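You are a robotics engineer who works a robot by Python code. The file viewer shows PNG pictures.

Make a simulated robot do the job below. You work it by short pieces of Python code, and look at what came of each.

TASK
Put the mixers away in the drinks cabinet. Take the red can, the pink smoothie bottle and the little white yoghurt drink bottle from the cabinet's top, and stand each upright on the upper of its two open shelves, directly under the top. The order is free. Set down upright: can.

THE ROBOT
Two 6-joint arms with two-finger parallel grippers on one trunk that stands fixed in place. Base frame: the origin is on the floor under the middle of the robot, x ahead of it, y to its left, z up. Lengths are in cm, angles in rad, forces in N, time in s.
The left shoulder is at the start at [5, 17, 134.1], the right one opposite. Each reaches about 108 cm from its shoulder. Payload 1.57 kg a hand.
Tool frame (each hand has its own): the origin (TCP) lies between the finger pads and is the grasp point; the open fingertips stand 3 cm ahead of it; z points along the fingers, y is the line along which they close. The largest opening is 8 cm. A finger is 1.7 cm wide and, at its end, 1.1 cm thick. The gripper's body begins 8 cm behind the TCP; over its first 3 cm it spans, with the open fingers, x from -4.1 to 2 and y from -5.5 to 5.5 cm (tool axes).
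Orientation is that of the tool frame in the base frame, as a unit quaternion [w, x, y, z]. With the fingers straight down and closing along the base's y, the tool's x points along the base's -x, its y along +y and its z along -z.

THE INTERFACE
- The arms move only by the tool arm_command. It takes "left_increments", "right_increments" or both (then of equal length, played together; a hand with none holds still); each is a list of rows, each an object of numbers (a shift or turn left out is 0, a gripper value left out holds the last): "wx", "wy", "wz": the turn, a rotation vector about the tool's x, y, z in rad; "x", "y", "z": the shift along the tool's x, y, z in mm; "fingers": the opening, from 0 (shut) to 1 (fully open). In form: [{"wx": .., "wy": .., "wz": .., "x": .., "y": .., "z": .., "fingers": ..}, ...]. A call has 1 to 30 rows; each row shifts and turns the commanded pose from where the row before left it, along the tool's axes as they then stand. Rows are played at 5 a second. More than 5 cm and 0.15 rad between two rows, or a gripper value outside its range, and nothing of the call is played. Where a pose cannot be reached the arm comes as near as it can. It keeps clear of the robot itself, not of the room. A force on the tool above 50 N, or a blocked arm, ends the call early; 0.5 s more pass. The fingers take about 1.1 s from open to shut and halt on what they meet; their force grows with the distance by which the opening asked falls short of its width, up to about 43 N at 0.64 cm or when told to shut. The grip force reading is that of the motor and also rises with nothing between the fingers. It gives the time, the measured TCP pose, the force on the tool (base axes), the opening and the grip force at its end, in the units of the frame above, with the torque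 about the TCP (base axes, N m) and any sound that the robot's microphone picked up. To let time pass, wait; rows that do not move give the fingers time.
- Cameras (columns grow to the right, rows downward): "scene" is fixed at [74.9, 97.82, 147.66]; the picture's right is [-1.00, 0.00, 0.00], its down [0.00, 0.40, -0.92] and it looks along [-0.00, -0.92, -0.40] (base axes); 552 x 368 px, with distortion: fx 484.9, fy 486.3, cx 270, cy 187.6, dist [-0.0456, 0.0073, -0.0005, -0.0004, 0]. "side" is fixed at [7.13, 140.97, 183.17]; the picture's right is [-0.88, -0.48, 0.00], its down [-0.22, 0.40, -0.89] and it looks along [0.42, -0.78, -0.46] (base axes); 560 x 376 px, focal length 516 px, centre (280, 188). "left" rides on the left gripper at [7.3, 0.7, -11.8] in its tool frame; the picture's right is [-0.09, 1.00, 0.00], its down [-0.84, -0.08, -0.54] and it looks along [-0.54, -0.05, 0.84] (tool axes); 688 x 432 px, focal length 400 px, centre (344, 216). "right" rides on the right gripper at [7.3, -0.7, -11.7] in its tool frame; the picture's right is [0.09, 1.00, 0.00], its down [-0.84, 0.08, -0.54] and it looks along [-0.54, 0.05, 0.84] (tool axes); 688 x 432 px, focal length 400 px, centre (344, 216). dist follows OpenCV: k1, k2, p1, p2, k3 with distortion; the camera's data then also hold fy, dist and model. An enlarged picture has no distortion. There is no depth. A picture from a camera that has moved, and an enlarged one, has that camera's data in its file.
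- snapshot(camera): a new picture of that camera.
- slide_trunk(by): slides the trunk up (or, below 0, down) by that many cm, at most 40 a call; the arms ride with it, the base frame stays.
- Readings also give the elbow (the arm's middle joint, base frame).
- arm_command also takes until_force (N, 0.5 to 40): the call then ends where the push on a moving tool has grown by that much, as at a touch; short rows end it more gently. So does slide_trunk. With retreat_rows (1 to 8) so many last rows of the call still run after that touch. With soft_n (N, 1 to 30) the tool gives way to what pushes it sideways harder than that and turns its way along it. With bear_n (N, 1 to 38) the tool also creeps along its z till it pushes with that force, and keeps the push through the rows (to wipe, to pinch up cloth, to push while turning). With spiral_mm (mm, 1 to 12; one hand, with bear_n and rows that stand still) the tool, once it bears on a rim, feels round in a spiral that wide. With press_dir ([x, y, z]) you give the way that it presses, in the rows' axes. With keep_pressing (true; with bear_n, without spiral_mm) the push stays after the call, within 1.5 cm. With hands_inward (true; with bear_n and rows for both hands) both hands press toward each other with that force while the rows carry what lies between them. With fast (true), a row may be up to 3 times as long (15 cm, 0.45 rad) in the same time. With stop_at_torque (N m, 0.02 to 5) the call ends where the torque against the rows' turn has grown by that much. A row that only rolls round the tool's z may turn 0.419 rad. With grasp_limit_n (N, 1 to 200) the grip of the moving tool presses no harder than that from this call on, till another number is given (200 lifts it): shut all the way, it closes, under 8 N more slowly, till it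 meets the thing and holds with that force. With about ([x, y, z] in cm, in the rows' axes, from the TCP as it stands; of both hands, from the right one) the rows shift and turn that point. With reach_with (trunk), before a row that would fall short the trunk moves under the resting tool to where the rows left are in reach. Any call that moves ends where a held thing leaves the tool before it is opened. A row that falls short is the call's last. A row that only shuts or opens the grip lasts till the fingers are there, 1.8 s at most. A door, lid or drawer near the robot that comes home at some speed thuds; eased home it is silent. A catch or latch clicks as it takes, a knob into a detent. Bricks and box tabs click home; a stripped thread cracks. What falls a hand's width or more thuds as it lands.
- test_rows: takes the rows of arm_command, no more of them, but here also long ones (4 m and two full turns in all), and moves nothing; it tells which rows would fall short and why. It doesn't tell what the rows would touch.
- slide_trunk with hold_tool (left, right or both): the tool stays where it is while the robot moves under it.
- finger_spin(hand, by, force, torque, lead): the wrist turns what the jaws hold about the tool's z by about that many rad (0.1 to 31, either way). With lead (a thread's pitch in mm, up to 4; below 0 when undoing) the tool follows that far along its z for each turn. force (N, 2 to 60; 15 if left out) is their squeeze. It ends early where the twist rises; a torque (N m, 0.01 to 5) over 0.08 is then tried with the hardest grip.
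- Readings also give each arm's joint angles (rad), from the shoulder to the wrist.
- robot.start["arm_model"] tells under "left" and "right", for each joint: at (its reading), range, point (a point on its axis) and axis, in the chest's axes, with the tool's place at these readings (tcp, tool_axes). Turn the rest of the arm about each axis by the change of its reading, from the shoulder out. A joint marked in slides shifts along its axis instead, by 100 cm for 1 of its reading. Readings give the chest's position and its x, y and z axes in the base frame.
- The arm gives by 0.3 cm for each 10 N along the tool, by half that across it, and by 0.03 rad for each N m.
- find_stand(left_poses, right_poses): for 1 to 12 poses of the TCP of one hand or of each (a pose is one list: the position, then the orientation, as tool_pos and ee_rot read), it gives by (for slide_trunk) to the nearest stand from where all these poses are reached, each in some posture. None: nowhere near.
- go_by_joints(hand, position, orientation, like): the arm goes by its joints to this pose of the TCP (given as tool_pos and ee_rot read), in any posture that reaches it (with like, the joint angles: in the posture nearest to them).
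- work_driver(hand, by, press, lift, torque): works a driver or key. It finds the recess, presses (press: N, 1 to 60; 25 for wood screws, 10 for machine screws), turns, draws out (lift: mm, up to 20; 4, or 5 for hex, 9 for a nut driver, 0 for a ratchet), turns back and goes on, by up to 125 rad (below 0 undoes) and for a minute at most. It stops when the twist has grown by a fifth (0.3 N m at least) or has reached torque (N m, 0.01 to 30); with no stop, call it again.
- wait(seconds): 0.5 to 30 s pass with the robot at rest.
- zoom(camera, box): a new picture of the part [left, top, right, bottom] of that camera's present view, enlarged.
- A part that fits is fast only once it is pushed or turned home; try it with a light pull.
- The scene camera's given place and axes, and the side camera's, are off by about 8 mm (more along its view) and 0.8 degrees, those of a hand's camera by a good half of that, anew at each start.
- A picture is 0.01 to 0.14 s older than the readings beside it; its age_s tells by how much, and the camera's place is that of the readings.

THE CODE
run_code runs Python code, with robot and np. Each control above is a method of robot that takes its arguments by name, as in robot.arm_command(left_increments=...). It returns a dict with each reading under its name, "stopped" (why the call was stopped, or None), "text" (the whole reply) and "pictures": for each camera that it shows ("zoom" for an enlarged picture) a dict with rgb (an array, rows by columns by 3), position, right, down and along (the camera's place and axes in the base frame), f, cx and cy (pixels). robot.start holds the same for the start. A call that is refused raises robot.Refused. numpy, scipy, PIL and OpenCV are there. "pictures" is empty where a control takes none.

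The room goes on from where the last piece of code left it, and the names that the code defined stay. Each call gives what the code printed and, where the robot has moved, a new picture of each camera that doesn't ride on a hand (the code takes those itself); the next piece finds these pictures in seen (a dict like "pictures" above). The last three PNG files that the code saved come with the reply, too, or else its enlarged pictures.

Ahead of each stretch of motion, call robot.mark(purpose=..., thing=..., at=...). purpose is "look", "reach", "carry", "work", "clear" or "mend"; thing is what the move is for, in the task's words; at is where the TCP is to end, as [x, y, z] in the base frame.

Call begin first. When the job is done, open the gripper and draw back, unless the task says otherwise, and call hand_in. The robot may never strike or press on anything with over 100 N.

Request:
begin()

```text
The code runs in /workdir/runs/start0.
time_s: 0.0
left_tool_pos: [71.32, 38.5, 112.06]
left_ee_rot: [0.0, 0.0, 1.0, 0.0]
left_ft_force: [-0.3, -0.2, 0.7]
left_ft_torque: [-0.02, -0.03, 0.01]
left_gripper_width: 7.97
left_gripper_force: 0.2
left_joint angles: [0.314, 0.0, 0.127, 0.169, 0.0, -1.571, -0.314]
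left_elbow: [61.57, 35.52, 134.0]
right_tool_pos: [63.87, -27.28, 112.1]
right_ee_rot: [0.0, 0.0, 1.0, 0.0]
right_ft_force: [0.1, 0.0, 0.9]
right_ft_torque: [0.02, -0.02, -0.02]
right_gripper_width: 8.01
right_gripper_force: 0.1
right_joint angles: [0.173, 0.0, 0.098, 0.098, 0.0, -1.571, -0.173]
right_elbow: [54.06, -25.44, 134.16]
trunk travel left (down, up): [-84.6, 12.4]
chest position: [0.16, 0.03, 134.11]
chest axes: [[1.0, 0.0, -0.0006], [0.0, 1.0, -0.0002], [0.0006, 0.0002, 1.0]]
at 0 s; pictures: scene, side
```

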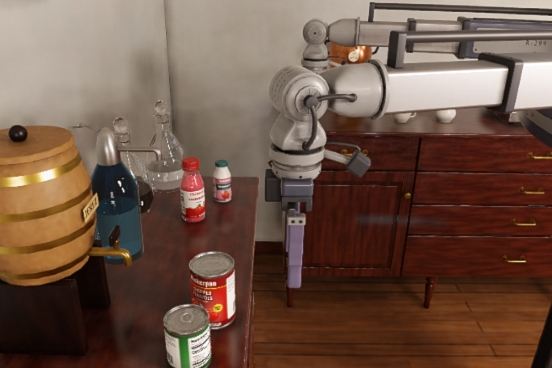

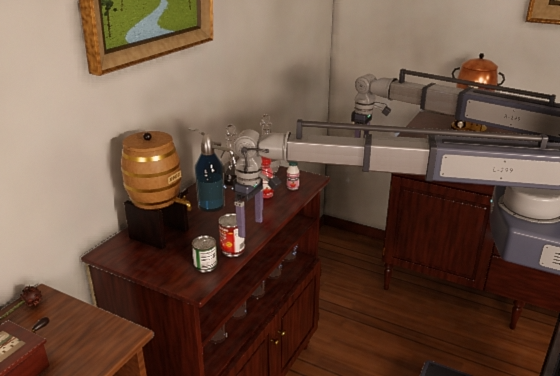

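```python
import json
from PIL import Image
print(robot.start.keys())
print(json.dumps(robot.start["arm_model"],default=str)[:5000])
P={}
for c in ["left","right"]:
    r=robot.snapshot(camera=c)
    p=r["pictures"][c]; P[c]=p
    print(c,{k:v for k,v in p.items() if k!='rgb'})
    Image.fromarray(p["rgb"]).save(f"{c}0.png")
for c,p in robot.start["pictures"].items():
    print(c,{k:v for k,v in p.items() if k!='rgb'})
```

```text
dict_keys(['stopped', 'text', 'time_s', 'left_tool_pos', 'left_ee_rot', 'left_ft_force', 'left_ft_torque', 'left_gripper_width', 'left_gripper_force', 'left_joint angles', 'left_elbow', 'right_tool_pos', 'right_ee_rot', 'right_ft_force', 'right_ft_torque', 'right_gripper_width', 'right_gripper_force', 'right_joint angles', 'right_elbow', 'trunk travel left (down, up)', 'chest position', 'chest axes', 'pictures', 'arm_model'])
{"left": {"at": [0.31486, 0.0, 0.12758, 0.16895, 0.0, -1.5708, -0.31486], "range": [[-1.8675, 1.8675], [0.0, 0.0], [0.0, 0.24435], [0.0, 0.24435], [-2.86234, 2.86234], [-2.00713, 2.00713], [-3.00197, 3.00197]], "point": [[4.92, 16.98, -10.93], [4.92, 16.98, 0.07], [43.67, 29.6, 0.1], [61.65, 35.46, 0.11], [61.65, 35.46, 0.11], [71.16, 38.56, 0.12], [71.16, 38.56, -6.38]], "axis": [[-0.0006, -0.0002, 1.0], [0.0, 0.0, 0.0], [0.9508, 0.3097, 0.0006], [0.9508, 0.3097, 0.0006], [-0.9508, -0.3097, -0.0006], [0.3097, -0.9508, 0.0], [-0.0006, -0.0002, 1.0]], "slides": [false, false, true, true, false, false, false], "tcp": [71.17, 38.56, -21.88], "tool_axes": [[-1.0, 0.0, -0.0006], [0.0, 1.0, 0.0002], [0.0006, 0.0002, -1.0]]}, "right": {"at": [0.17226, 0.0, 0.09844, 0.09844, 0.00052, -1.5701, -0.17279], "range": [[-1.8675, 1.8675], [0.0, 0.0], [0.0, 0.24435], [0.0, 0.24435], [-2.86234, 2.86234], [-2.00713, 2.00713], [-3.00197, 3.00197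]], "point": [[4.92, -17.02, -10.93], [4.92, -17.02, 0.07], [42.2, -23.51, 0.09], [53.86, -25.54, 0.1], [53.86, -25.54, 0.1], [63.71, -27.25, 0.1], [63.72, -27.25, -6.4]], "axis": [[0.0006, 0.0002, -1.0], [0.0, 0.0, 0.0], [0.9852, -0.1715, 0.0006], [0.9852, -0.1715, 0.0006], [0.9852, -0.1715, 0.0006], [-0.1715, -0.9852, -0.0009], [0.0014, 0.0006, -1.0]], "slides": [false, false, true, true, false, false, false], "tcp": [63.74, -27.24, -21.9], "tool_axes": [[-1.0, -0.0005, -0.0014], [-0.0005, 1.0, 0.0006], [0.0014, 0.0006, -1.0]]}}
left {'position': array([ 63.98,  39.13, 123.77]), 'right': array([ 9.100e-02,  9.958e-01, -3.000e-04]), 'down': array([ 0.837 , -0.0762,  0.5418]), 'along': array([ 0.5396, -0.0495, -0.8404]), 'f': 400.0, 'cx': 344.0, 'cy': 216.0, 'age_s': 0.029}
right {'position': array([ 56.52, -27.97, 123.69]), 'right': array([-9.230e-02,  9.957e-01,  5.000e-04]), 'down': array([0.8377, 0.0774, 0.5405]), 'along': array([ 0.5382,  0.0503, -0.8413]), 'f': 400.0, 'cx': 344.0, 'cy': 216.0, 'age_s': 0.02}
scene {'position': array([ 74.9 ,  97.82, 147.66]), 'right': array([-1.e+00,  2.e-04,  0.e+00]), 'down': array([ 1.000e-04,  4.023e-01, -9.155e-01]), 'along': array([-2.000e-04, -9.155e-01, -4.023e-01]), 'f': 484.9, 'cx': 270.0, 'cy': 187.6, 'fy': 486.3, 'dist': array([-0.0456,  0.0073, -0.0005, -0.0004,  0.    ]), 'model': 'radial', 'age_s': 0.049}
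right {'position': array([ 56.52, -27.97, 123.69]), 'right': array([-9.230e-02,  9.957e-01,  5.000e-04]), 'down': array([0.8377, 0.0774, 0.5405]), 'along': array([ 0.5382,  0.0503, -0.8413]), 'f': 400.0, 'cx': 344.0, 'cy': 216.0, 'age_s': 0.02}
left {'position': array([ 63.98,  39.13, 123.77]), 'right': array([ 9.100e-02,  9.958e-01, -3.000e-04]), 'down': array([ 0.837 , -0.0762,  0.5418]), 'along': array([ 0.5396, -0.0495, -0.8404]), 'f': 400.0, 'cx': 344.0, 'cy': 216.0, 'age_s': 0.029}
side {'position': array([  7.13, 140.97, 183.17]), 'right': array([-0.8795, -0.4758,  0.    ]), 'down': array([-0.2175,  0.402 , -0.8894]), 'along': array([ 0.4232, -0.7823, -0.457 ]), 'f': 516.5, 'cx': 280.0, 'cy': 188.0, 'age_s': 0.096}
at 0 s; pictures: left0.png, right0.png
```

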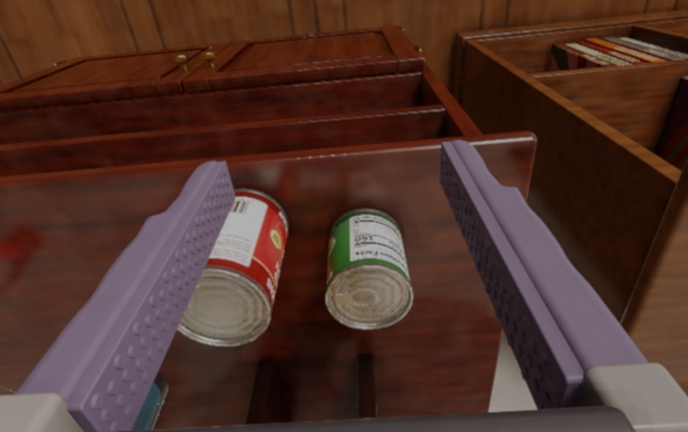

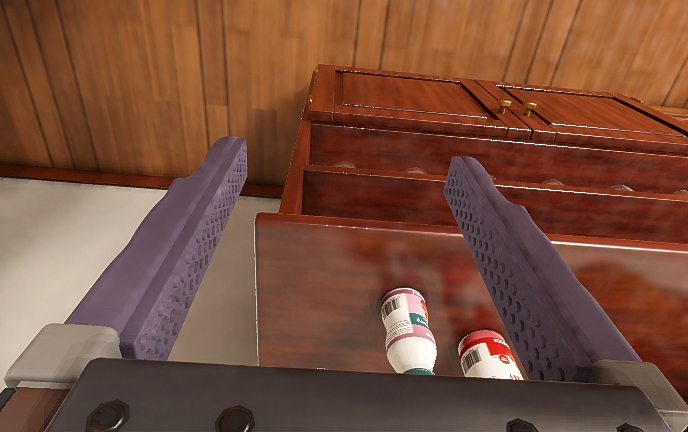

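```python
Z={}
def zoom(cam,box,name):
    r=robot.zoom(camera=cam,box=box)
    p=r["pictures"]["zoom"]; Z[name]=p
    Image.fromarray(p["rgb"]).save(name+".png")
    print(name,p["rgb"].shape,{k:v for k,v in p.items() if k!='rgb'})
    return p
zoom("scene",[140,140,280,240],"z1")
zoom("scene",[130,235,290,368],"z2")
zoom("side",[170,150,350,376],"z3")
```

```text
z1 (372, 552, 3) {'position': array([ 74.9 ,  97.82, 147.66]), 'right': array([-1.e+00,  2.e-04,  0.e+00]), 'down': array([ 1.000e-04,  4.023e-01, -9.155e-01]), 'along': array([-2.000e-04, -9.155e-01, -4.023e-01]), 'f': 1804.0, 'cx': 499.9, 'cy': 177.1, 'age_s': 0.049}
z2 (372, 552, 3) {'position': array([ 74.9 ,  97.82, 147.66]), 'right': array([-1.e+00,  2.e-04,  0.e+00]), 'down': array([ 1.000e-04,  4.023e-01, -9.155e-01]), 'along': array([-2.000e-04, -9.155e-01, -4.023e-01]), 'f': 1342.9, 'cx': 443.7, 'cy': -131.0, 'age_s': 0.049}
z3 (376, 560, 3) {'position': array([  7.13, 140.97, 183.17]), 'right': array([-0.8795, -0.4758,  0.    ]), 'down': array([-0.2175,  0.402 , -0.8894]), 'along': array([ 0.4232, -0.7823, -0.457 ]), 'f': 859.4, 'cx': 313.3, 'cy': 63.2, 'age_s': 0.096}
at 0 s; pictures: z1.png, z2.png, z3.png
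```

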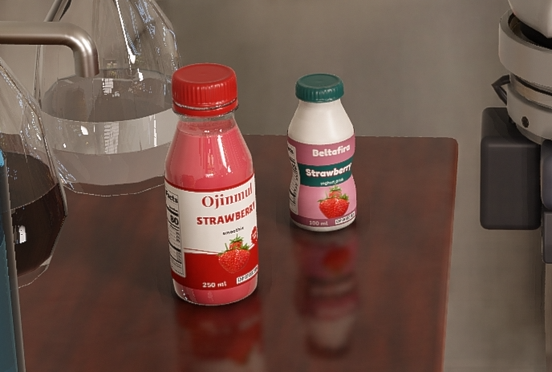

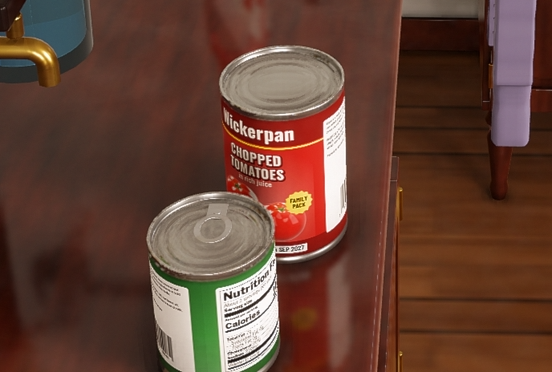

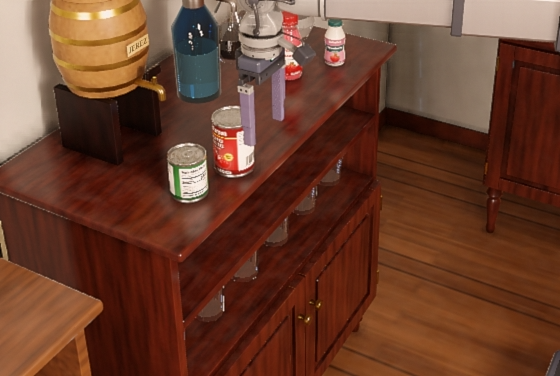

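```python
zoom("side",[185,200,265,280],"z4")
zoom("side",[240,145,340,212],"z5")
zoom("side",[170,240,300,376],"z6")
```

```text
z4 (376, 560, 3) {'position': array([  7.13, 140.97, 183.17]), 'right': array([-0.8795, -0.4758,  0.    ]), 'down': array([-0.2175,  0.402 , -0.8894]), 'along': array([ 0.4232, -0.7823, -0.457 ]), 'f': 2427.7, 'cx': 538.5, 'cy': -56.4, 'age_s': 0.096}
z5 (376, 560, 3) {'position': array([  7.13, 140.97, 183.17]), 'right': array([-0.8795, -0.4758,  0.    ]), 'down': array([-0.2175,  0.402 , -0.8894]), 'along': array([ 0.4232, -0.7823, -0.457 ]), 'f': 2892.5, 'cx': 224.0, 'cy': 241.2, 'age_s': 0.096}
z6 (376, 560, 3) {'position': array([  7.13, 140.97, 183.17]), 'right': array([-0.8795, -0.4758,  0.    ]), 'down': array([-0.2175,  0.402 , -0.8894]), 'along': array([ 0.4232, -0.7823, -0.457 ]), 'f': 1428.0, 'cx': 404.4, 'cy': -143.8, 'age_s': 0.096}
at 0 s; pictures: z4.png, z5.png, z6.png
```

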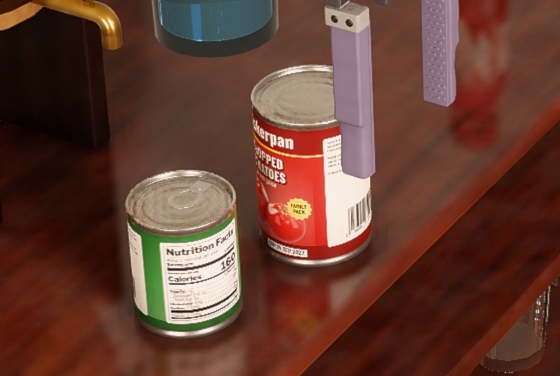

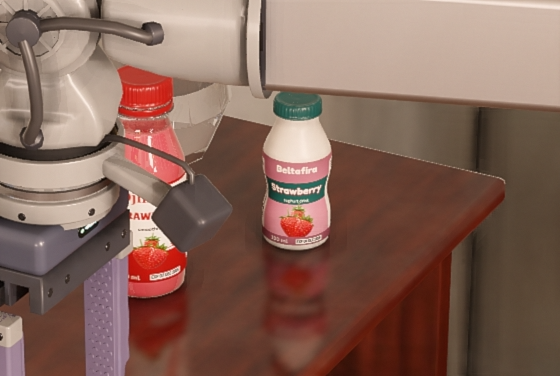

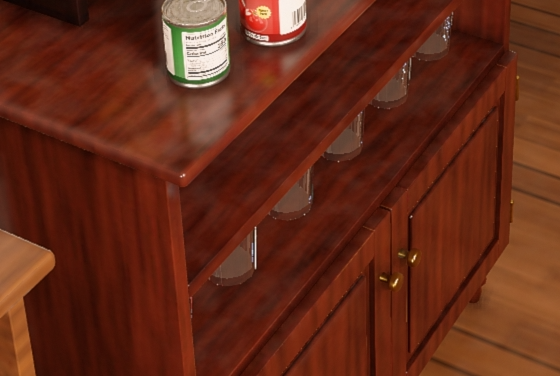

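```python
zoom("left",[150,150,450,370],"z7")
zoom("right",[230,40,560,400],"z8")
zoom("left",[340,10,600,200],"z9")
```

```text
z7 (432, 688, 3) {'position': array([ 63.98,  39.13, 123.77]), 'right': array([ 9.100e-02,  9.958e-01, -3.000e-04]), 'down': array([ 0.837 , -0.0762,  0.5418]), 'along': array([ 0.5396, -0.0495, -0.8404]), 'f': 785.5, 'cx': 430.4, 'cy': 129.6, 'age_s': 0.029}
z8 (432, 688, 3) {'position': array([ 56.52, -27.97, 123.69]), 'right': array([-9.230e-02,  9.957e-01,  5.000e-04]), 'down': array([0.8377, 0.0774, 0.5405]), 'along': array([ 0.5382,  0.0503, -0.8413]), 'f': 480.0, 'cx': 282.8, 'cy': 211.2, 'age_s': 0.02}
z9 (432, 688, 3) {'position': array([ 63.98,  39.13, 123.77]), 'right': array([ 9.100e-02,  9.958e-01, -3.000e-04]), 'down': array([ 0.837 , -0.0762,  0.5418]), 'along': array([ 0.5396, -0.0495, -0.8404]), 'f': 909.5, 'cx': 57.5, 'cy': 468.4, 'age_s': 0.029}
at 0 s; pictures: z7.png, z8.png, z9.png
```

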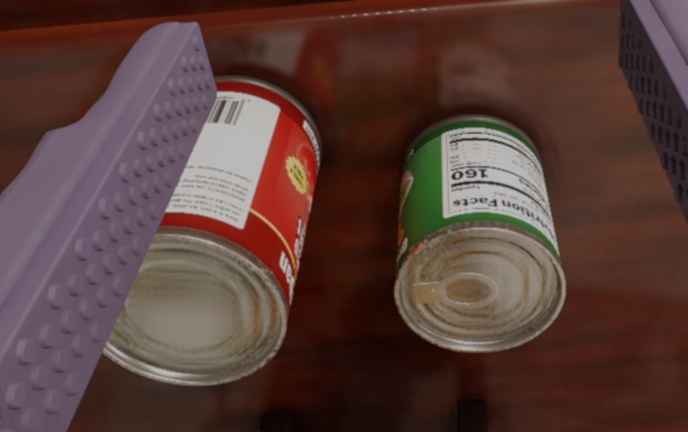

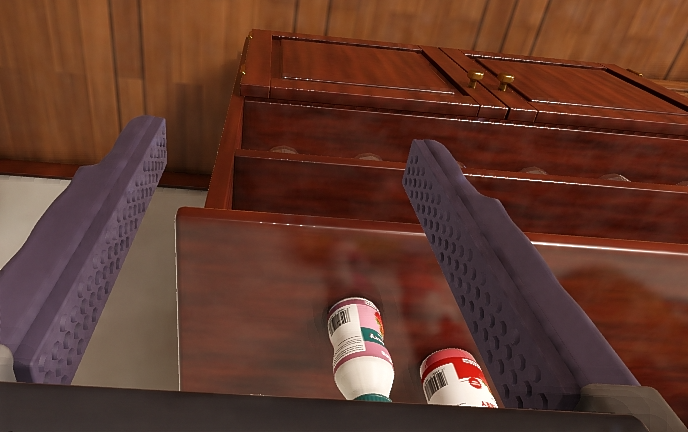

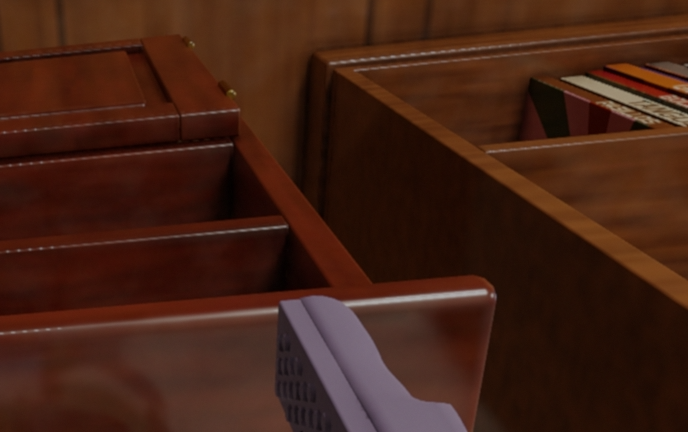

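```python
from scipy.spatial.transform import Rotation as Rot
from scipy.optimize import least_squares
Z['left0']=P['left'];Z['right0']=P['right']
def ray(p,u,v):
    d=np.array(p['along'])+np.array(p['right'])*(u-p['cx'])/p['f']+np.array(p['down'])*(v-p['cy'])/p['f']
    return np.array(p['position'],float),d/np.linalg.norm(d)
def proj(p,X):
    d=np.array(X,float)-p['position']
    z=d@p['along']
    return np.stack([p['cx']+p['f']*(d@p['right'])/z,p['cy']+p['f']*(d@p['down'])/z],-1)
def tri(obs):
    A=np.zeros((3,3));b=np.zeros(3);R=[]
    for n,u,v in obs:
        o,d=ray(Z[n],u,v);M=np.eye(3)-np.outer(d,d);A+=M;b+=M@o;R.append((o,M))
    X=np.linalg.solve(A,b)
    return X.round(2),[round(float(np.linalg.norm(M@(X-o))),2) for o,M in R]
def onz(n,u,v,z):
    o,d=ray(Z[n],u,v);return (o+d*(z-o[2])/d[2]).round(2)
def onx(n,u,v,x):
    o,d=ray(Z[n],u,v);return (o+d*(x-o[0])/d[0]).round(2)
OBS=dict(red=[('z2',282,82),('z4',308,97),('z7',190,305)],
 green=[('z2',211,235),('z4',181,201),('z7',480,287)],
 yog=[('z1',319,81),('z5',297,99)],
 cornR=[('z1',456,139),('z5',505,180),('z8',177,212)],
 cornL=[('z6',183,177),('z9',492,292)],
 knobL=[('z6',396,282),('z8',507,79),('left0',209,56)],
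 knobR=[('z6',412,257),('z8',476,77),('left0',181,58)],
 smo=[('z1',204,74),('z5',141,75)],
 shelfL=[('z6',190,293),('z9',288,226)])
for k,o in OBS.items(): print(k,tri(o))
```

```text
red (array([ 84.84,  28.2 , 102.42]), [0.42, 0.49, 0.14])
green (array([87.55, 39.06, 99.67]), [0.36, 0.32, 0.07])
yog (array([ 86.97, -16.72, 103.79]), [0.64, 0.64])
cornR (array([ 78.28, -34.31,  92.04]), [0.79, 0.7, 0.57])
cornL (array([78.58, 54.38, 91.15]), [0.08, 0.08])
knobL (array([77.78, 12.28, 42.74]), [0.34, 0.36, 0.58])
knobR (array([77.88,  6.93, 42.8 ]), [0.54, 0.38, 0.83])
smo (array([ 92.92,  -6.25, 108.29]), [0.56, 0.56])
shelfL (array([81.97, 50.96, 71.55]), [0.01, 0.01])
at 0 s; pictures: none, as the robot has not moved
```

```python
zoom("scene",[255,200,345,292],"z10")
zoom("scene",[165,240,260,335],"z11")
zoom("side",[225,185,287,247],"z12")
```

```text
z10 (372, 552, 3) {'position': array([ 74.9 ,  97.82, 147.66]), 'right': array([-1.e+00,  2.e-04,  0.e+00]), 'down': array([ 1.000e-04,  4.023e-01, -9.155e-01]), 'along': array([-2.000e-04, -9.155e-01, -4.023e-01]), 'f': 1959.5, 'cx': 154.3, 'cy': -49.9, 'age_s': 0.049}
z11 (372, 552, 3) {'position': array([ 74.9 ,  97.82, 147.66]), 'right': array([-1.e+00,  2.e-04,  0.e+00]), 'down': array([ 1.000e-04,  4.023e-01, -9.155e-01]), 'along': array([-2.000e-04, -9.155e-01, -4.023e-01]), 'f': 1886.8, 'cx': 500.8, 'cy': -203.5, 'age_s': 0.049}
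z12 (376, 560, 3) {'position': array([  7.13, 140.97, 183.17]), 'right': array([-0.8795, -0.4758,  0.    ]), 'down': array([-0.2175,  0.402 , -0.8894]), 'along': array([ 0.4232, -0.7823, -0.457 ]), 'f': 3132.5, 'cx': 425.5, 'cy': 18.2, 'age_s': 0.096}
at 0 s; pictures: z10.png, z11.png, z12.png
```

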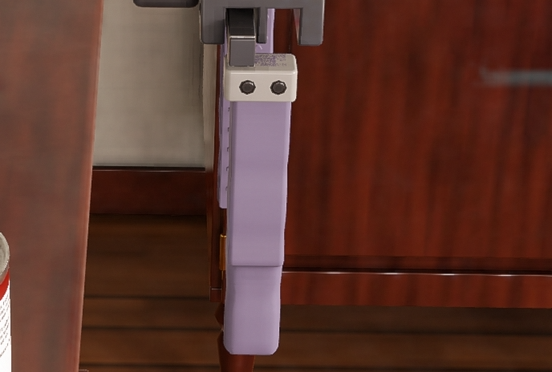

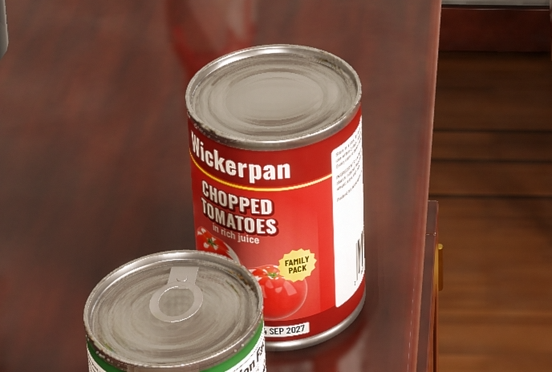

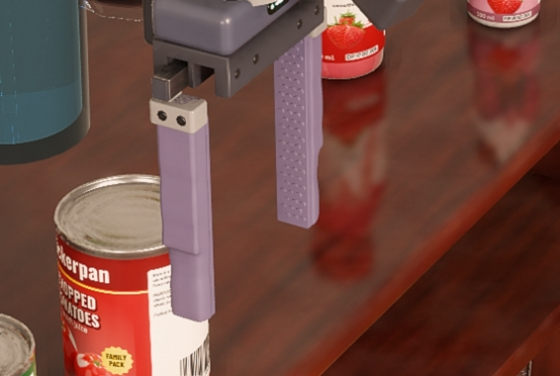

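```python
zoom("left",[160,120,520,240],"z13")
zoom("right",[170,110,530,230],"z14")
zoom("side",[270,170,340,290],"z15")
```

```text
z13 (432, 688, 3) {'position': array([ 63.98,  39.13, 123.77]), 'right': array([ 9.100e-02,  9.958e-01, -3.000e-04]), 'down': array([ 0.837 , -0.0762,  0.5418]), 'along': array([ 0.5396, -0.0495, -0.8404]), 'f': 764.5, 'cx': 351.6, 'cy': 284.8, 'age_s': 0.029}
z14 (432, 688, 3) {'position': array([ 56.52, -27.97, 123.69]), 'right': array([-9.230e-02,  9.957e-01,  5.000e-04]), 'down': array([0.8377, 0.0774, 0.5405]), 'along': array([ 0.5382,  0.0503, -0.8413]), 'f': 764.5, 'cx': 332.5, 'cy': 303.9, 'age_s': 0.02}
z15 (376, 560, 3) {'position': array([  7.13, 140.97, 183.17]), 'right': array([-0.8795, -0.4758,  0.    ]), 'down': array([-0.2175,  0.402 , -0.8894]), 'along': array([ 0.4232, -0.7823, -0.457 ]), 'f': 1618.4, 'cx': 201.7, 'cy': 56.4, 'age_s': 0.096}
at 0 s; pictures: z13.png, z14.png, z15.png
```

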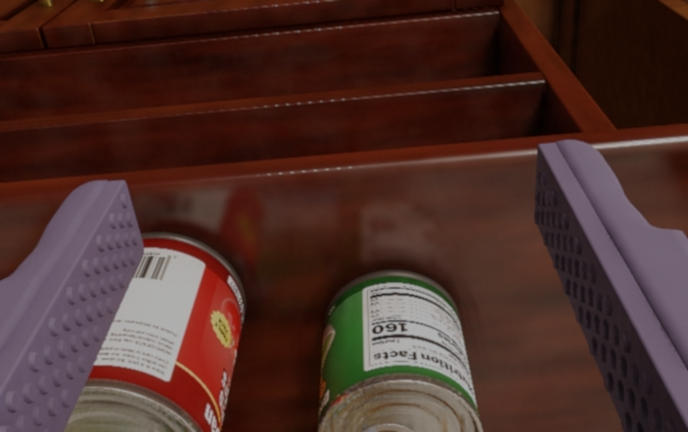

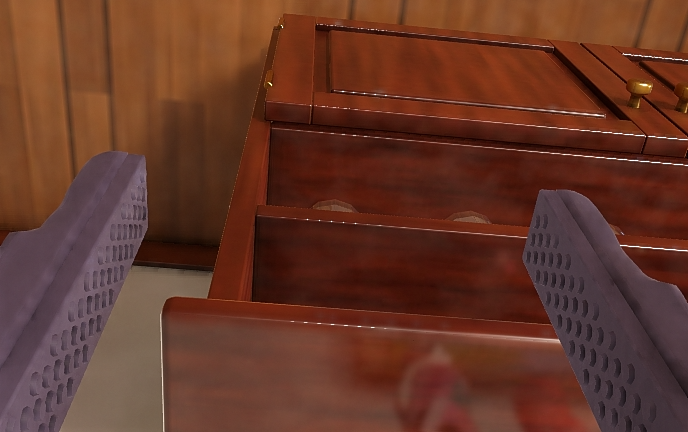

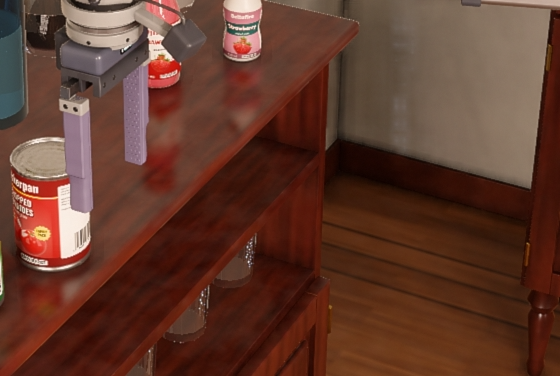

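```python
def q2R(q): return Rot.from_quat([q[1],q[2],q[3],q[0]]).as_matrix()
def R2q(R):
    q=Rot.from_matrix(R).as_quat(); return [q[3],q[0],q[1],q[2]]
S=robot.start
def T(h,r): return np.array(r[h+'_tool_pos'],float),q2R(r[h+'_ee_rot'])
for h,n in [('left','z13'),('right','z14')]:
    p,R=T(h,S)
    for pt in [(0.85,-4,3),(-0.85,-4,3),(0.85,4,3),(-0.85,4,3)]:
        print(h,pt,proj(Z[n],p+R@np.array(pt)).round(1))
p,R=T('left',S)
for n in ['z10','z12']:
    for pt in [(0.85,5.1,3),(-0.85,5.1,3),(0.85,-4,3),(-0.85,-4,3)]:
        print(n,pt,proj(Z[n],p+R@np.array(pt)).round(1))
```

```text
left (0.85, -4, 3) [160.8 181. ]
left (-0.85, -4, 3) [178.1 250.6]
left (0.85, 4, 3) [544.  148.7]
left (-0.85, 4, 3) [540.5 221.7]
right (0.85, -4, 3) [141.3 171.8]
right (-0.85, -4, 3) [144.6 245. ]
right (0.85, 4, 3) [526.5 204.7]
right (-0.85, 4, 3) [508.9 274.4]
z10 (0.85, 5.1, 3) [287.2 356.8]
z10 (-0.85, 5.1, 3) [236.1 356.8]
z10 (0.85, -4, 3) [272.1 213.1]
z10 (-0.85, -4, 3) [226.7 213.1]
z12 (0.85, 5.1, 3) [210.8 315.6]
z12 (-0.85, 5.1, 3) [177.9 305.7]
z12 (0.85, -4, 3) [315.6 221.3]
z12 (-0.85, -4, 3) [283.8 212.3]
at 0 s; pictures: none, as the robot has not moved
```

```python
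CAM={'z1':'scene','z2':'scene','z10':'scene','z11':'scene','z3':'side','z4':'side','z5':'side','z6':'side','z12':'side','z15':'side',
     'z7':'left','z9':'left','z13':'left','left0':'left','z8':'right','z14':'right','right0':'right'}
cams=['scene','side','left','right']
def corr(p,c):
    B=np.stack([p['right'],p['down'],p['along']],1).astype(float)
    u,_,vt=np.linalg.svd(B);B=u@vt
    q=dict(p);q['position']=np.array(p['position'])+B@c[:3]
    B2=B@Rot.from_rotvec(c[3:6]).as_matrix()
    q['right'],q['down'],q['along']=B2.T
    return q
pl,Rl=T('left',S);pr,Rr=T('right',S)
KN=[('z13',125,181,pl+Rl@[0.8,-4,3]),('z13',143,243,pl+Rl@[-0.8,-4,3]),('z13',539,146,pl+Rl@[0.8,4,3]),('z13',535,218,pl+Rl@[-0.8,4,3]),
    ('z14',146,155,pr+Rr@[0.8,-4,3]),('z14',147,226,pr+Rr@[-0.8,-4,3]),('z14',539,190,pr+Rr@[0.8,4,3]),('z14',523,258,pr+Rr@[-0.8,4,3]),
    ('z10',251,354,pl+Rl@[0,5.1,3]),('z12',190,318,pl+Rl@[0,5.1,3]),('z12',294,225,pl+Rl@[0,-4,3])]
OBS=dict(red=[('z11',274,94),('z4',308,97),('z7',190,304)],
 green=[('z2',211,235),('z4',181,201),('z7',480,287)],
 yog=[('z1',319,81),('z5',297,99)],
 cornR=[('z1',456,139),('z5',504,180),('z14',163,311)],
 cornL=[('z6',183,177),('z9',492,292)],
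 knobL=[('z6',396,282),('z8',507,79),('left0',209,56)],
 knobR=[('z6',412,257),('z8',476,77),('left0',181,58)],
 smo=[('z1',204,74),('z5',141,75)],
 shelfL=[('z6',190,293),('z9',288,226)],
 shelfR=[('z15',318,153),('z14',256,215)],
 doorR=[('z15',328,281),('z14',266,103)])
def solve(OBS,KN,extra=None):
    keys=list(OBS)
    x0=np.concatenate([np.zeros(24)]+[tri(OBS[k])[0] for k in keys])
    def res(x):
        C={c:x[6*i:6*i+6] for i,c in enumerate(cams)}
        X={k:x[24+3*i:27+3*i] for i,k in enumerate(keys)}
        r=[]
        for c in cams:
            s=1 if c in('scene','side') else 0.55
            r+=list(C[c]/(s*np.array([.6,.6,1.6,.01,.01,.01])))
        cc={n:corr(Z[n],C[CAM[n]]) for n in CAM}
        for k in keys:
            for n,u,v in OBS[k]: r+=list((proj(cc[n],X[k])-[u,v])/2.0)
        for n,u,v,Xk in KN: r+=list((proj(cc[n],Xk)-[u,v])/3.0)
        r+=[(X['cornR'][2]-X['cornL'][2])/.15,(X['shelfR'][2]-X['shelfL'][2])/.15,(X['knobR'][2]-X['knobL'][2])/.1]
        if extra: r+=extra(X,cc)
        return np.array(r)
    s=least_squares(res,x0)
    x=s.x; cov=np.linalg.inv(s.jac.T@s.jac); sd=np.sqrt(np.diag(cov))
    C={c:x[6*i:6*i+6] for i,c in enumerate(cams)}
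    X={k:x[24+3*i:27+3*i] for i,k in enumerate(keys)}
    print('cost',s.cost,len(s.fun)-len(x))
    for c in cams: print(c,C[c].round(3))
    for i,k in enumerate(keys): print(k,X[k].round(2),sd[24+3*i:27+3*i].round(2))
    return C,X,s
C,X,s=solve(OBS,KN)
print(s.fun.round(1))
```

```text
cost 13.95820962350291 46
scene [ 0.605 -0.098  1.42  -0.009 -0.005 -0.01 ]
side [-0.085 -0.033  0.903  0.001  0.003  0.006]
left [ 4.350e-01 -1.210e-01  1.075e+00 -5.000e-03 -1.000e-03 -6.000e-03]
right [-0.181  0.358  0.426  0.004  0.001 -0.001]
red [ 84.08  29.18 102.98] [0.15 0.15 0.17]
green [ 86.86  39.47 100.12] [0.17 0.11 0.17]
yog [ 87.32 -18.55 102.47] [0.31 0.7  0.37]
cornR [ 78.56 -34.55  91.5 ] [0.2  0.17 0.2 ]
cornL [78.52 54.03 91.52] [0.15 0.15 0.2 ]
knobL [78.16 12.14 42.74] [0.31 0.34 0.49]
knobR [78.32  6.8  42.74] [0.31 0.35 0.49]
smo [ 93.25  -7.91 107.08] [0.34 0.67 0.35]
shelfL [82.03 50.79 72.37] [0.22 0.19 0.32]
shelfR [ 82.28 -31.4   72.4 ] [0.26 0.26 0.33]
doorR [ 80.5  -32.23  51.91] [0.32 0.37 0.56]
[ 1.  -0.2  0.9 -0.9 -0.5 -1.  -0.1 -0.1  0.6  0.1  0.3  0.6  1.3 -0.4
  1.2 -1.  -0.2 -1.1 -0.5  1.1  0.5  0.7  0.1 -0.3  0.5  0.8  0.3  0.4
 -0.3  1.  -0.3 -0.3  0.6  0.8  0.1  0.3  0.1  0.3 -0.  -0.3 -0.4 -0.
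  0.2 -0.3  0.2 -0.2  0.3  0.3  0.   0.1 -0.4 -0.   0.  -0.2 -0.3 -0.2
  0.2  0.1  0.1 -0.2  0.1  0.5 -0.1 -0.4  0.   0.4 -1.  -0.8 -0.1 -0.6
 -0.1  0.4 -0.1  0.  -0.1 -0.1 -0.  -0.1  0.7 -1.5  1.   1.2 -0.6 -0.6
 -0.5 -0.  -0.3  0.1  0.3  0.3  0.2 -0.  -0.4  0.1  0.1 -0.6 -0.5 -0.2
 -0.  -0.9 -0.1  0.2  0. ]
at 0 s; pictures: none, as the robot has not moved
```

```python
import cv2
def cc(n): return corr(Z[n],C[CAM[n]])
def onz2(p,u,v,z):
    o,d=ray(p,u,v);return (o+d*(z-o[2])/d[2]).round(2)
def circ(c,r,z,n=72):
    a=np.linspace(0,2*np.pi,n);return np.stack([c[0]+r*np.cos(a),c[1]+r*np.sin(a),np.full(n,z)],1)
def overlay(p,curves,name=None,k=2):
    im=cv2.resize(np.ascontiguousarray(p['rgb']),None,fx=k,fy=k,interpolation=cv2.INTER_CUBIC)
    for c in curves:
        uv=(proj(p,c)+0.5)*k-0.5
        cv2.polylines(im,[np.round(uv*16).astype(np.int32)],False,(0,255,255),1,cv2.LINE_AA,4)
    if name: Image.fromarray(im).save(name)
    return im
cv=[circ(X['red'],3.78,102.98),circ(X['red'],3.78,91.5),circ(X['smo'],1.9,107.08),circ(X['smo'],2.7,91.5),circ(X['yog'],1.5,102.47),circ(X['yog'],2.2,91.5)]
overlay(cc('z11'),cv[:2],'o1.png');overlay(cc('z1'),cv[2:],'o2.png');overlay(cc('z8'),cv[2:],'o3.png');
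```

```text
at 0 s; pictures: o1.png, o2.png, o3.png
```

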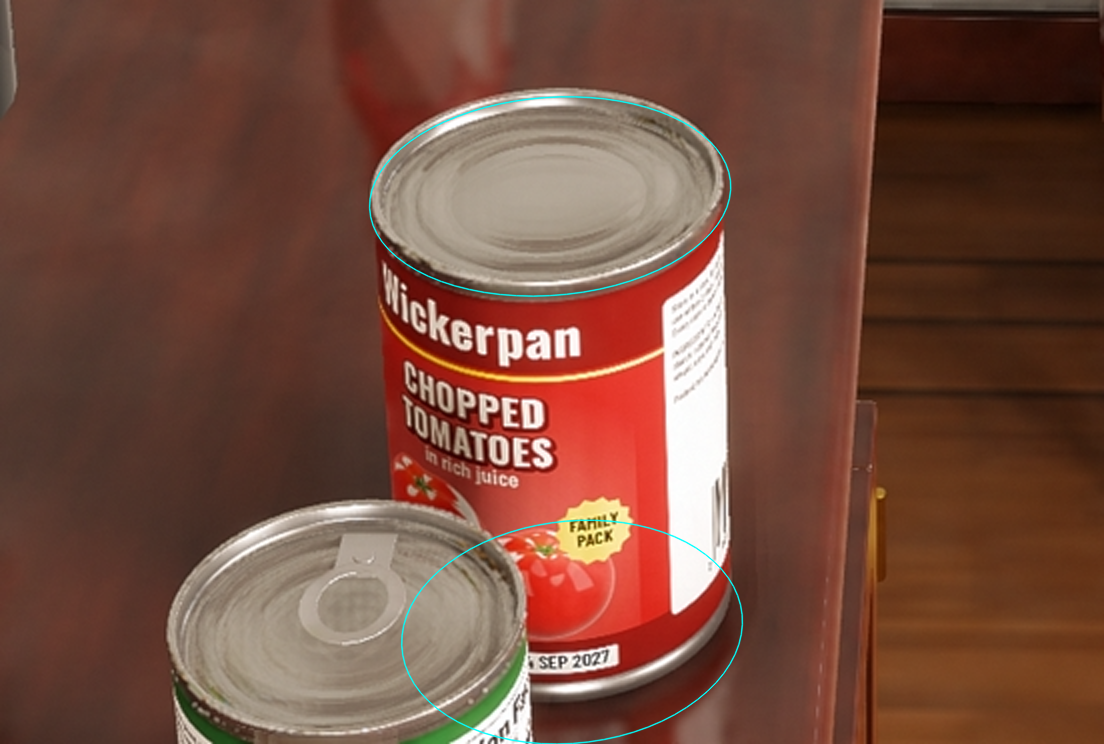

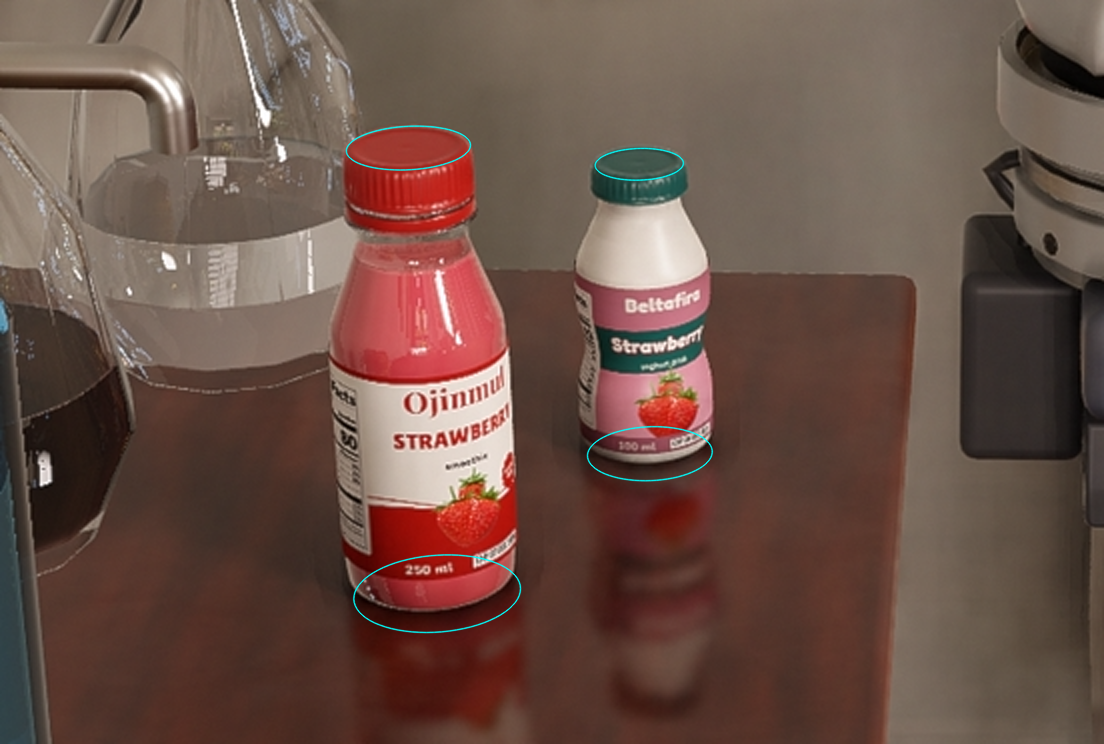

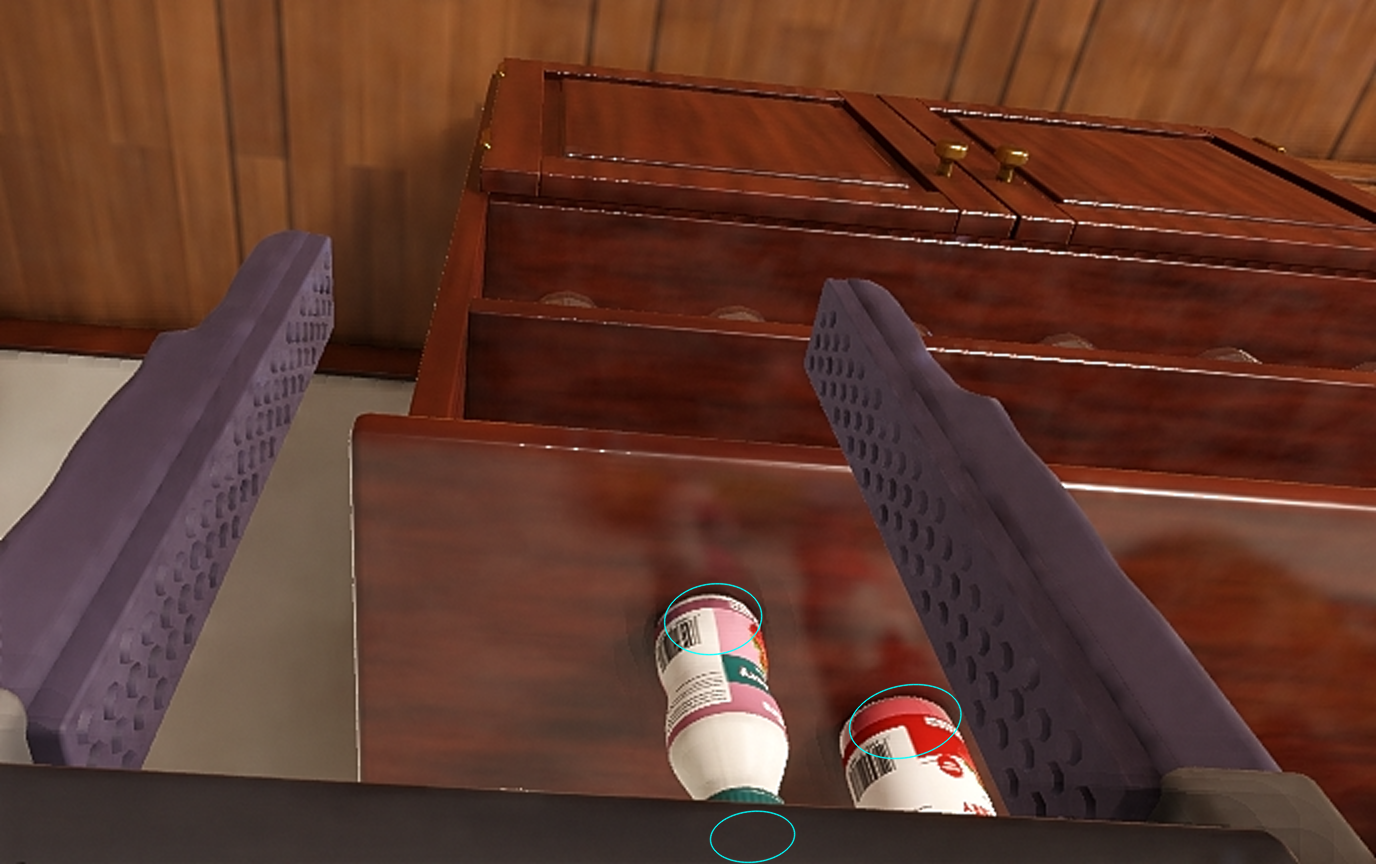

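```python
AM=robot.start['arm_model']
last=robot.start
def fk(h,q,rd=None):
    rd=rd or last
    m=AM[h];R=np.eye(3);t=np.zeros(3)
    for i in range(7):
        a=np.array(m['axis'][i],float);d=q[i]-m['at'][i]
        if np.linalg.norm(a)<.1: continue
        a/=np.linalg.norm(a)
        if m['slides'][i]: t=t+R@a*d*100
        else:
            Ri=Rot.from_rotvec(a*d).as_matrix();pt=np.array(m['point'][i])
            t=t+R@(pt-Ri@pt);R=R@Ri
    p=R@np.array(m['tcp'])+t;Rt=R@np.array(m['tool_axes']).T
    A=np.array(rd['chest axes']).T
    u,_,vt=np.linalg.svd(A@Rt)
    return np.array(rd['chest position'])+A@p,u@vt
for h in('left','right'): print(fk(h,S[h+'_joint angles']),S[h+'_tool_pos'])
def Rlevel(yaw):
    z=np.array([np.cos(yaw),np.sin(yaw),0]);x=np.array([0,0,1.]);return np.stack([x,np.cross(z,x),z],1)
def qv(v): return [v[0],0,v[1]/2,v[1]/2,v[2],v[3],v[4]]
def ik(h,xy,R,v0):
    def f(v):
        p,Rr=fk(h,qv(v));return np.r_[p[:2]-xy,20*Rot.from_matrix(Rr.T@R).as_rotvec()]
    return least_squares(f,v0).x
def rows_from(poses,fingers=None):
    rows=[]
    for i in range(1,len(poses)):
        p0,R0=poses[i-1];p1,R1=poses[i]
        d=R0.T@(p1-p0)*10;w=Rot.from_matrix(R0.T@R1).as_rotvec()
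        r=dict(x=float(d[0]),y=float(d[1]),z=float(d[2]),wx=float(w[0]),wy=float(w[1]),wz=float(w[2]))
        if fingers is not None: r['fingers']=float(fingers[i-1])
        rows.append(r)
    return rows
def ease(n,a=0.2):
    t=(np.arange(n)+.5)/n;v=np.minimum(1,np.minimum(t,1-t)/a);v=np.sin(v*np.pi/2)
    return np.r_[0,np.cumsum(v)/v.sum()]
yawR=np.radians(-10)
goal={'left':(np.array([75,29.2]),Rlevel(0),[.25,.1,1.57,-.25,1.57]),
      'right':(np.array([87.4,-18.8])-9*np.array([np.cos(yawR),np.sin(yawR)]),Rlevel(yawR),[-.08,.1,-1.57,-.25,1.57])}
plan={};N=30
for h in goal:
    xy,R,v0=goal[h];v1=ik(h,xy,R,v0);q=S[h+'_joint angles'];va=np.array([q[0],q[2]+q[3],q[4],q[5],q[6]])
    p0,R0=T(h,S);poses=[(p0,R0)];print(h,va,v1.round(3))
    for s_ in ease(N,.15)[1:]:
        v=va+(v1-va)*s_
        tgt=p0[:2]+(xy-p0[:2])*s_
        w=least_squares(lambda w:fk(h,qv([w[0],w[1],*v[2:]]))[0][:2]-tgt,v[:2]).x
        poses.append(fk(h,qv([w[0],w[1],*v[2:]])))
    plan[h]=poses
    rows=rows_from(poses)
    print(max(np.linalg.norm([r['wx'],r['wy'],r['wz']]) for r in rows),max(np.linalg.norm([r['x'],r['y'],r['z']]) for r in rows),poses[-1][0])
rl=rows_from(plan['left']);rr=rows_from(plan['right'],np.linspace(1,0.85,N))
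print(robot.test_rows(left_increments=rl,right_increments=rr)['text'])
```

```text
(array([ 71.2808141 ,  38.51091687, 112.17958904]), array([[-9.99999982e-01, -5.00770242e-09, -1.90219405e-04],
       [ 6.74375879e-09,  9.99999998e-01, -6.17784555e-05],
       [ 1.90219405e-04, -6.17784556e-05, -9.99999980e-01]])) [71.32, 38.5, 112.06]
(array([ 63.77111929, -27.25060562, 112.1771913 ]), array([[-9.99999984e-01,  2.98127885e-05, -1.75964436e-04],
       [ 2.98053049e-05,  9.99999999e-01,  4.25317285e-05],
       [ 1.75965704e-04,  4.25264831e-05, -9.99999984e-01]])) [63.87, -27.28, 112.1]
left [ 0.314  0.296  0.    -1.571 -0.314] [ 0.249  0.094  1.571 -0.249  1.571]
0.1299399112432672 12.584441905029548 [ 75.          29.2        134.17334444]
right [ 0.173  0.196  0.    -1.571 -0.173] [-0.069  0.119 -1.57  -0.243  4.712]
0.16636088181161487 13.748856365018586 [ 78.53673022 -17.2371664  134.18369328]
right hand would fall short: row 20, 21, 22, 23, 24, 25, 26, 27, 28, 29, 30 (row 20: joint 6 at its end (1 is at the shoulder); short by 1.4 cm and 0.14 rad; another posture of the arm reaches the last pose; with reach_with the robot looks for a place from which the rows are in reach)
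at 0 s; pictures: scene, side
```

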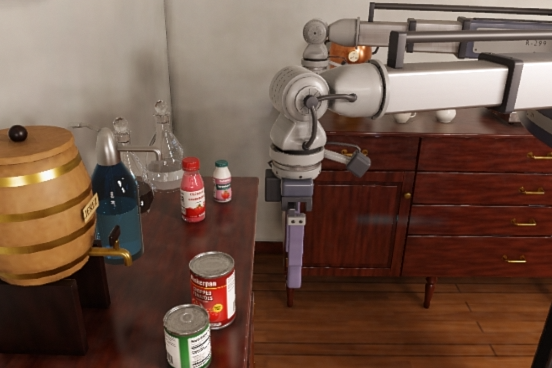

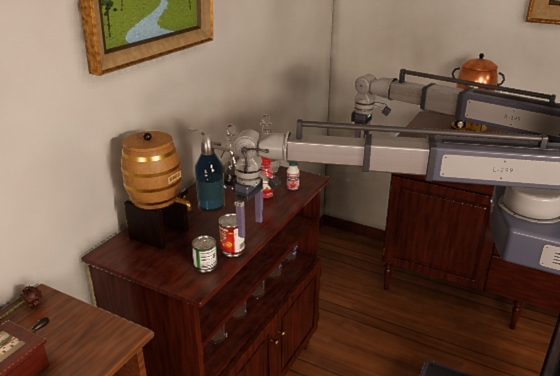

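```python
goal['right']=(goal['right'][0],goal['right'][1],[-.08,.1,-1.57,-.25,-1.57])
def mkplan(dz=0):
  plan={}
  for h in goal:
    xy,R,v0=goal[h];v1=ik(h,xy,R,v0);q=S[h+'_joint angles'];va=np.array([q[0],q[2]+q[3],q[4],q[5],q[6]])
    p0,R0=T(h,S);poses=[(p0,R0)];e0=p0-fk(h,q)[0]
    for s_ in ease(N,.15)[1:]:
        v=va+(v1-va)*s_
        tgt=p0[:2]+(xy-p0[:2])*s_
        w=least_squares(lambda w:fk(h,qv([w[0],w[1],*v[2:]]))[0][:2]-tgt,v[:2]).x
        p,Rr=fk(h,qv([w[0],w[1],*v[2:]]))
        poses.append((p+[0,0,e0[2]+dz*s_],Rr))
    plan[h]=poses
  return plan
for dz in (0,-5,-10,-22,-35.8):
    plan=mkplan(dz)
    rl=rows_from(plan['left']);rr=rows_from(plan['right'],np.linspace(1,0.85,N))
    print(dz,plan['left'][-1][0],plan['right'][-1][0],robot.test_rows(left_increments=rl,right_increments=rr)['text'])
```

```text
0 [ 75.         29.2       134.0537554] [ 78.53673022 -17.2371664  134.10650198] every row is in reach
-5 [ 75.         29.2       129.0537554] [ 78.53673022 -17.2371664  129.10650198] left hand would fall short: row 4, 7, 11, 15, 18, 20, 21, 22, 23, 24, 25, 26, 27, 28 (row 4: the arm can't take that pose from this posture; short by 0.4 cm and 0.105 rad; the last pose is in reach with the trunk moved by -5.0 cm; with reach_with the robot looks for a place from which the rows are in reach)
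right hand would fall short: row 4, 9, 16, 19, 21, 23, 25, 26, 27, 29 (row 4: the arm can't take that pose from this posture; short by 0.6 cm and 0.105 rad; the last pose is in reach with the trunk moved by -5.0 cm; with reach_with the robot looks for a place from which the rows are in reach)
-10 [ 75.         29.2       124.0537554] [ 78.53673022 -17.2371664  124.10650198] left hand would fall short: row 3, 6, 8, 10, 12, 14, 16, 18, 19, 20, 21, 22, 23, 24, 25, 26, 27, 28 (row 3: the arm can't take that pose from this posture; short by 0.5 cm and 0.087 rad; the last pose is in reach with the trunk moved by -10.0 cm; with reach_with the robot looks for a place from which the rows are in reach)
right hand would fall short: row 3, 5, 7, 10, 13, 15, 17, 19, 21, 22, 23, 24, 25, 26, 27 (row 3: the arm can't take that pose from this posture; short by 0.6 cm and 0.087 rad; the last pose is in reach with the trunk moved by -10.0 cm; with reach_with the robot looks for a place from which the rows are in reach)
-22 [ 75.         29.2       112.0537554] [ 78.53673022 -17.2371664  112.10650198] left hand would fall short: row 2, 3, 4, 5, 6, 7, 8, 9, 10, 11, 12, 13, 14, 15, 16, 17, 18, 19, 20, 21, 22, 23, 24, 25, 26, 27, 28 (row 2: the arm can't take that pose from this posture; short by 0.5 cm and 0.052 rad; no clear posture reaches the last pose from here; with reach_with the robot looks for a place from which the rows are in reach)
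right hand would fall short: row 2, 3, 4, 5, 6, 7, 8, 9, 10, 11, 12, 13, 14, 15, 16, 17, 18, 19, 20, 21, 22, 23, 24, 25, 26, 27, 28, 29 (row 2: the arm can't take that pose from this posture; short by 0.6 cm and 0.052 rad; no clear posture reaches the last pose from here; with reach_with the robot looks for a place from which the rows are in reach)
-35.8 [75.        29.2       98.2537554] [ 78.53673022 -17.2371664   98.30650198] left hand would fall short: row 2, 3, 4, 5, 6, 7, 8, 9, 10, 11, 12, 13, 14, 15, 16, 17, 18, 19, 20, 21, 22, 23, 24, 25, 26, 27, 28, 29 (row 2: the arm can't take that pose from this posture; short by 0.9 cm and 0.052 rad; no clear posture reaches the last pose from here; with reach_with the robot looks for a place from which the rows are in reach)
right hand would fall short: row 2, 3, 4, 5, 6, 7, 8, 9, 10, 11, 12, 13, 14, 15, 16, 17, 18, 19, 20, 21, 22, 23, 24, 25, 26, 27, 28, 29 (row 2: the arm can't take that pose from this posture; short by 0.9 cm and 0.052 rad; no clear posture reaches the last pose from here; with reach_with the robot looks for a place from which the rows are in reach)
at 0 s; pictures: scene, side
```

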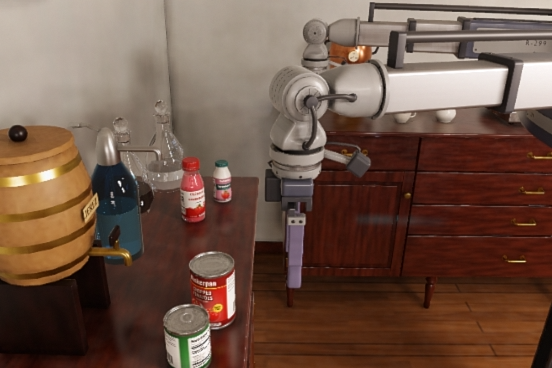

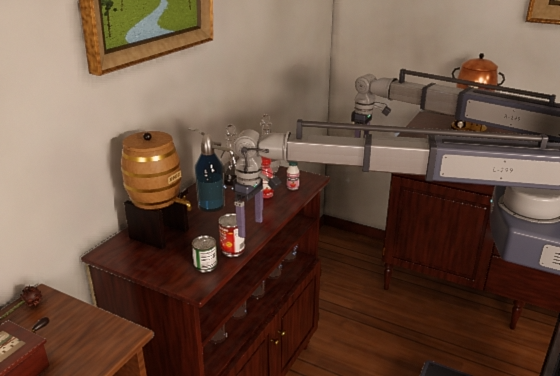

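```python
plan=mkplan(0)
rl=rows_from(plan['left']);rr=rows_from(plan['right'],np.linspace(1,0.85,N))
robot.mark(purpose="reach",thing="the red can and the little white yoghurt drink bottle",at=[75,29.2,134.1])
last=robot.arm_command(left_increments=rl,right_increments=rr)
print(last['text'])
def snap(cam,name):
    r=robot.snapshot(camera=cam);p=r['pictures'][cam];Z[name]=p;CAM[name]=cam
    Image.fromarray(p['rgb']).save(name+'.png');return p
snap('left','left1');snap('right','right1');
```

```text
time_s: 7.0
left_tool_pos: [74.99, 29.29, 134.08]
left_ee_rot: [-0.002, 0.707, 0.0, 0.708]
left_ft_force: [0.0, 0.8, -0.2]
left_ft_torque: [-0.02, -0.02, -0.01]
left_gripper_width: 7.97
left_gripper_force: 0.1
left_joint angles: [0.25, 0.0, 0.03, 0.066, 1.578, -0.246, 1.564]
left_elbow: [43.16, 26.93, 134.11]
right_tool_pos: [78.47, -17.17, 134.03]
right_ee_rot: [0.061, 0.704, -0.063, 0.705]
right_ft_force: [-0.1, 0.1, 0.9]
right_ft_torque: [0.0, 0.02, 0.03]
right_gripper_width: 6.83
right_gripper_force: 0.1
right_joint angles: [-0.07, 0.0, 0.059, 0.059, -1.574, -0.246, -1.564]
right_elbow: [46.79, -14.21, 134.15]
left joints allow a turn about the tool's z of: [4.538, -1.396]
right joints allow a turn about the tool's z of: [4.538, -1.396]
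trunk travel left (down, up): [-84.6, 12.4]
chest position: [0.13, 0.04, 134.11]
chest axes: [[1.0, 0.0, -0.0004], [0.0, 1.0, -0.0002], [0.0004, 0.0002, 1.0]]
at 7 s; pictures: scene, side, left1.png, right1.png
```

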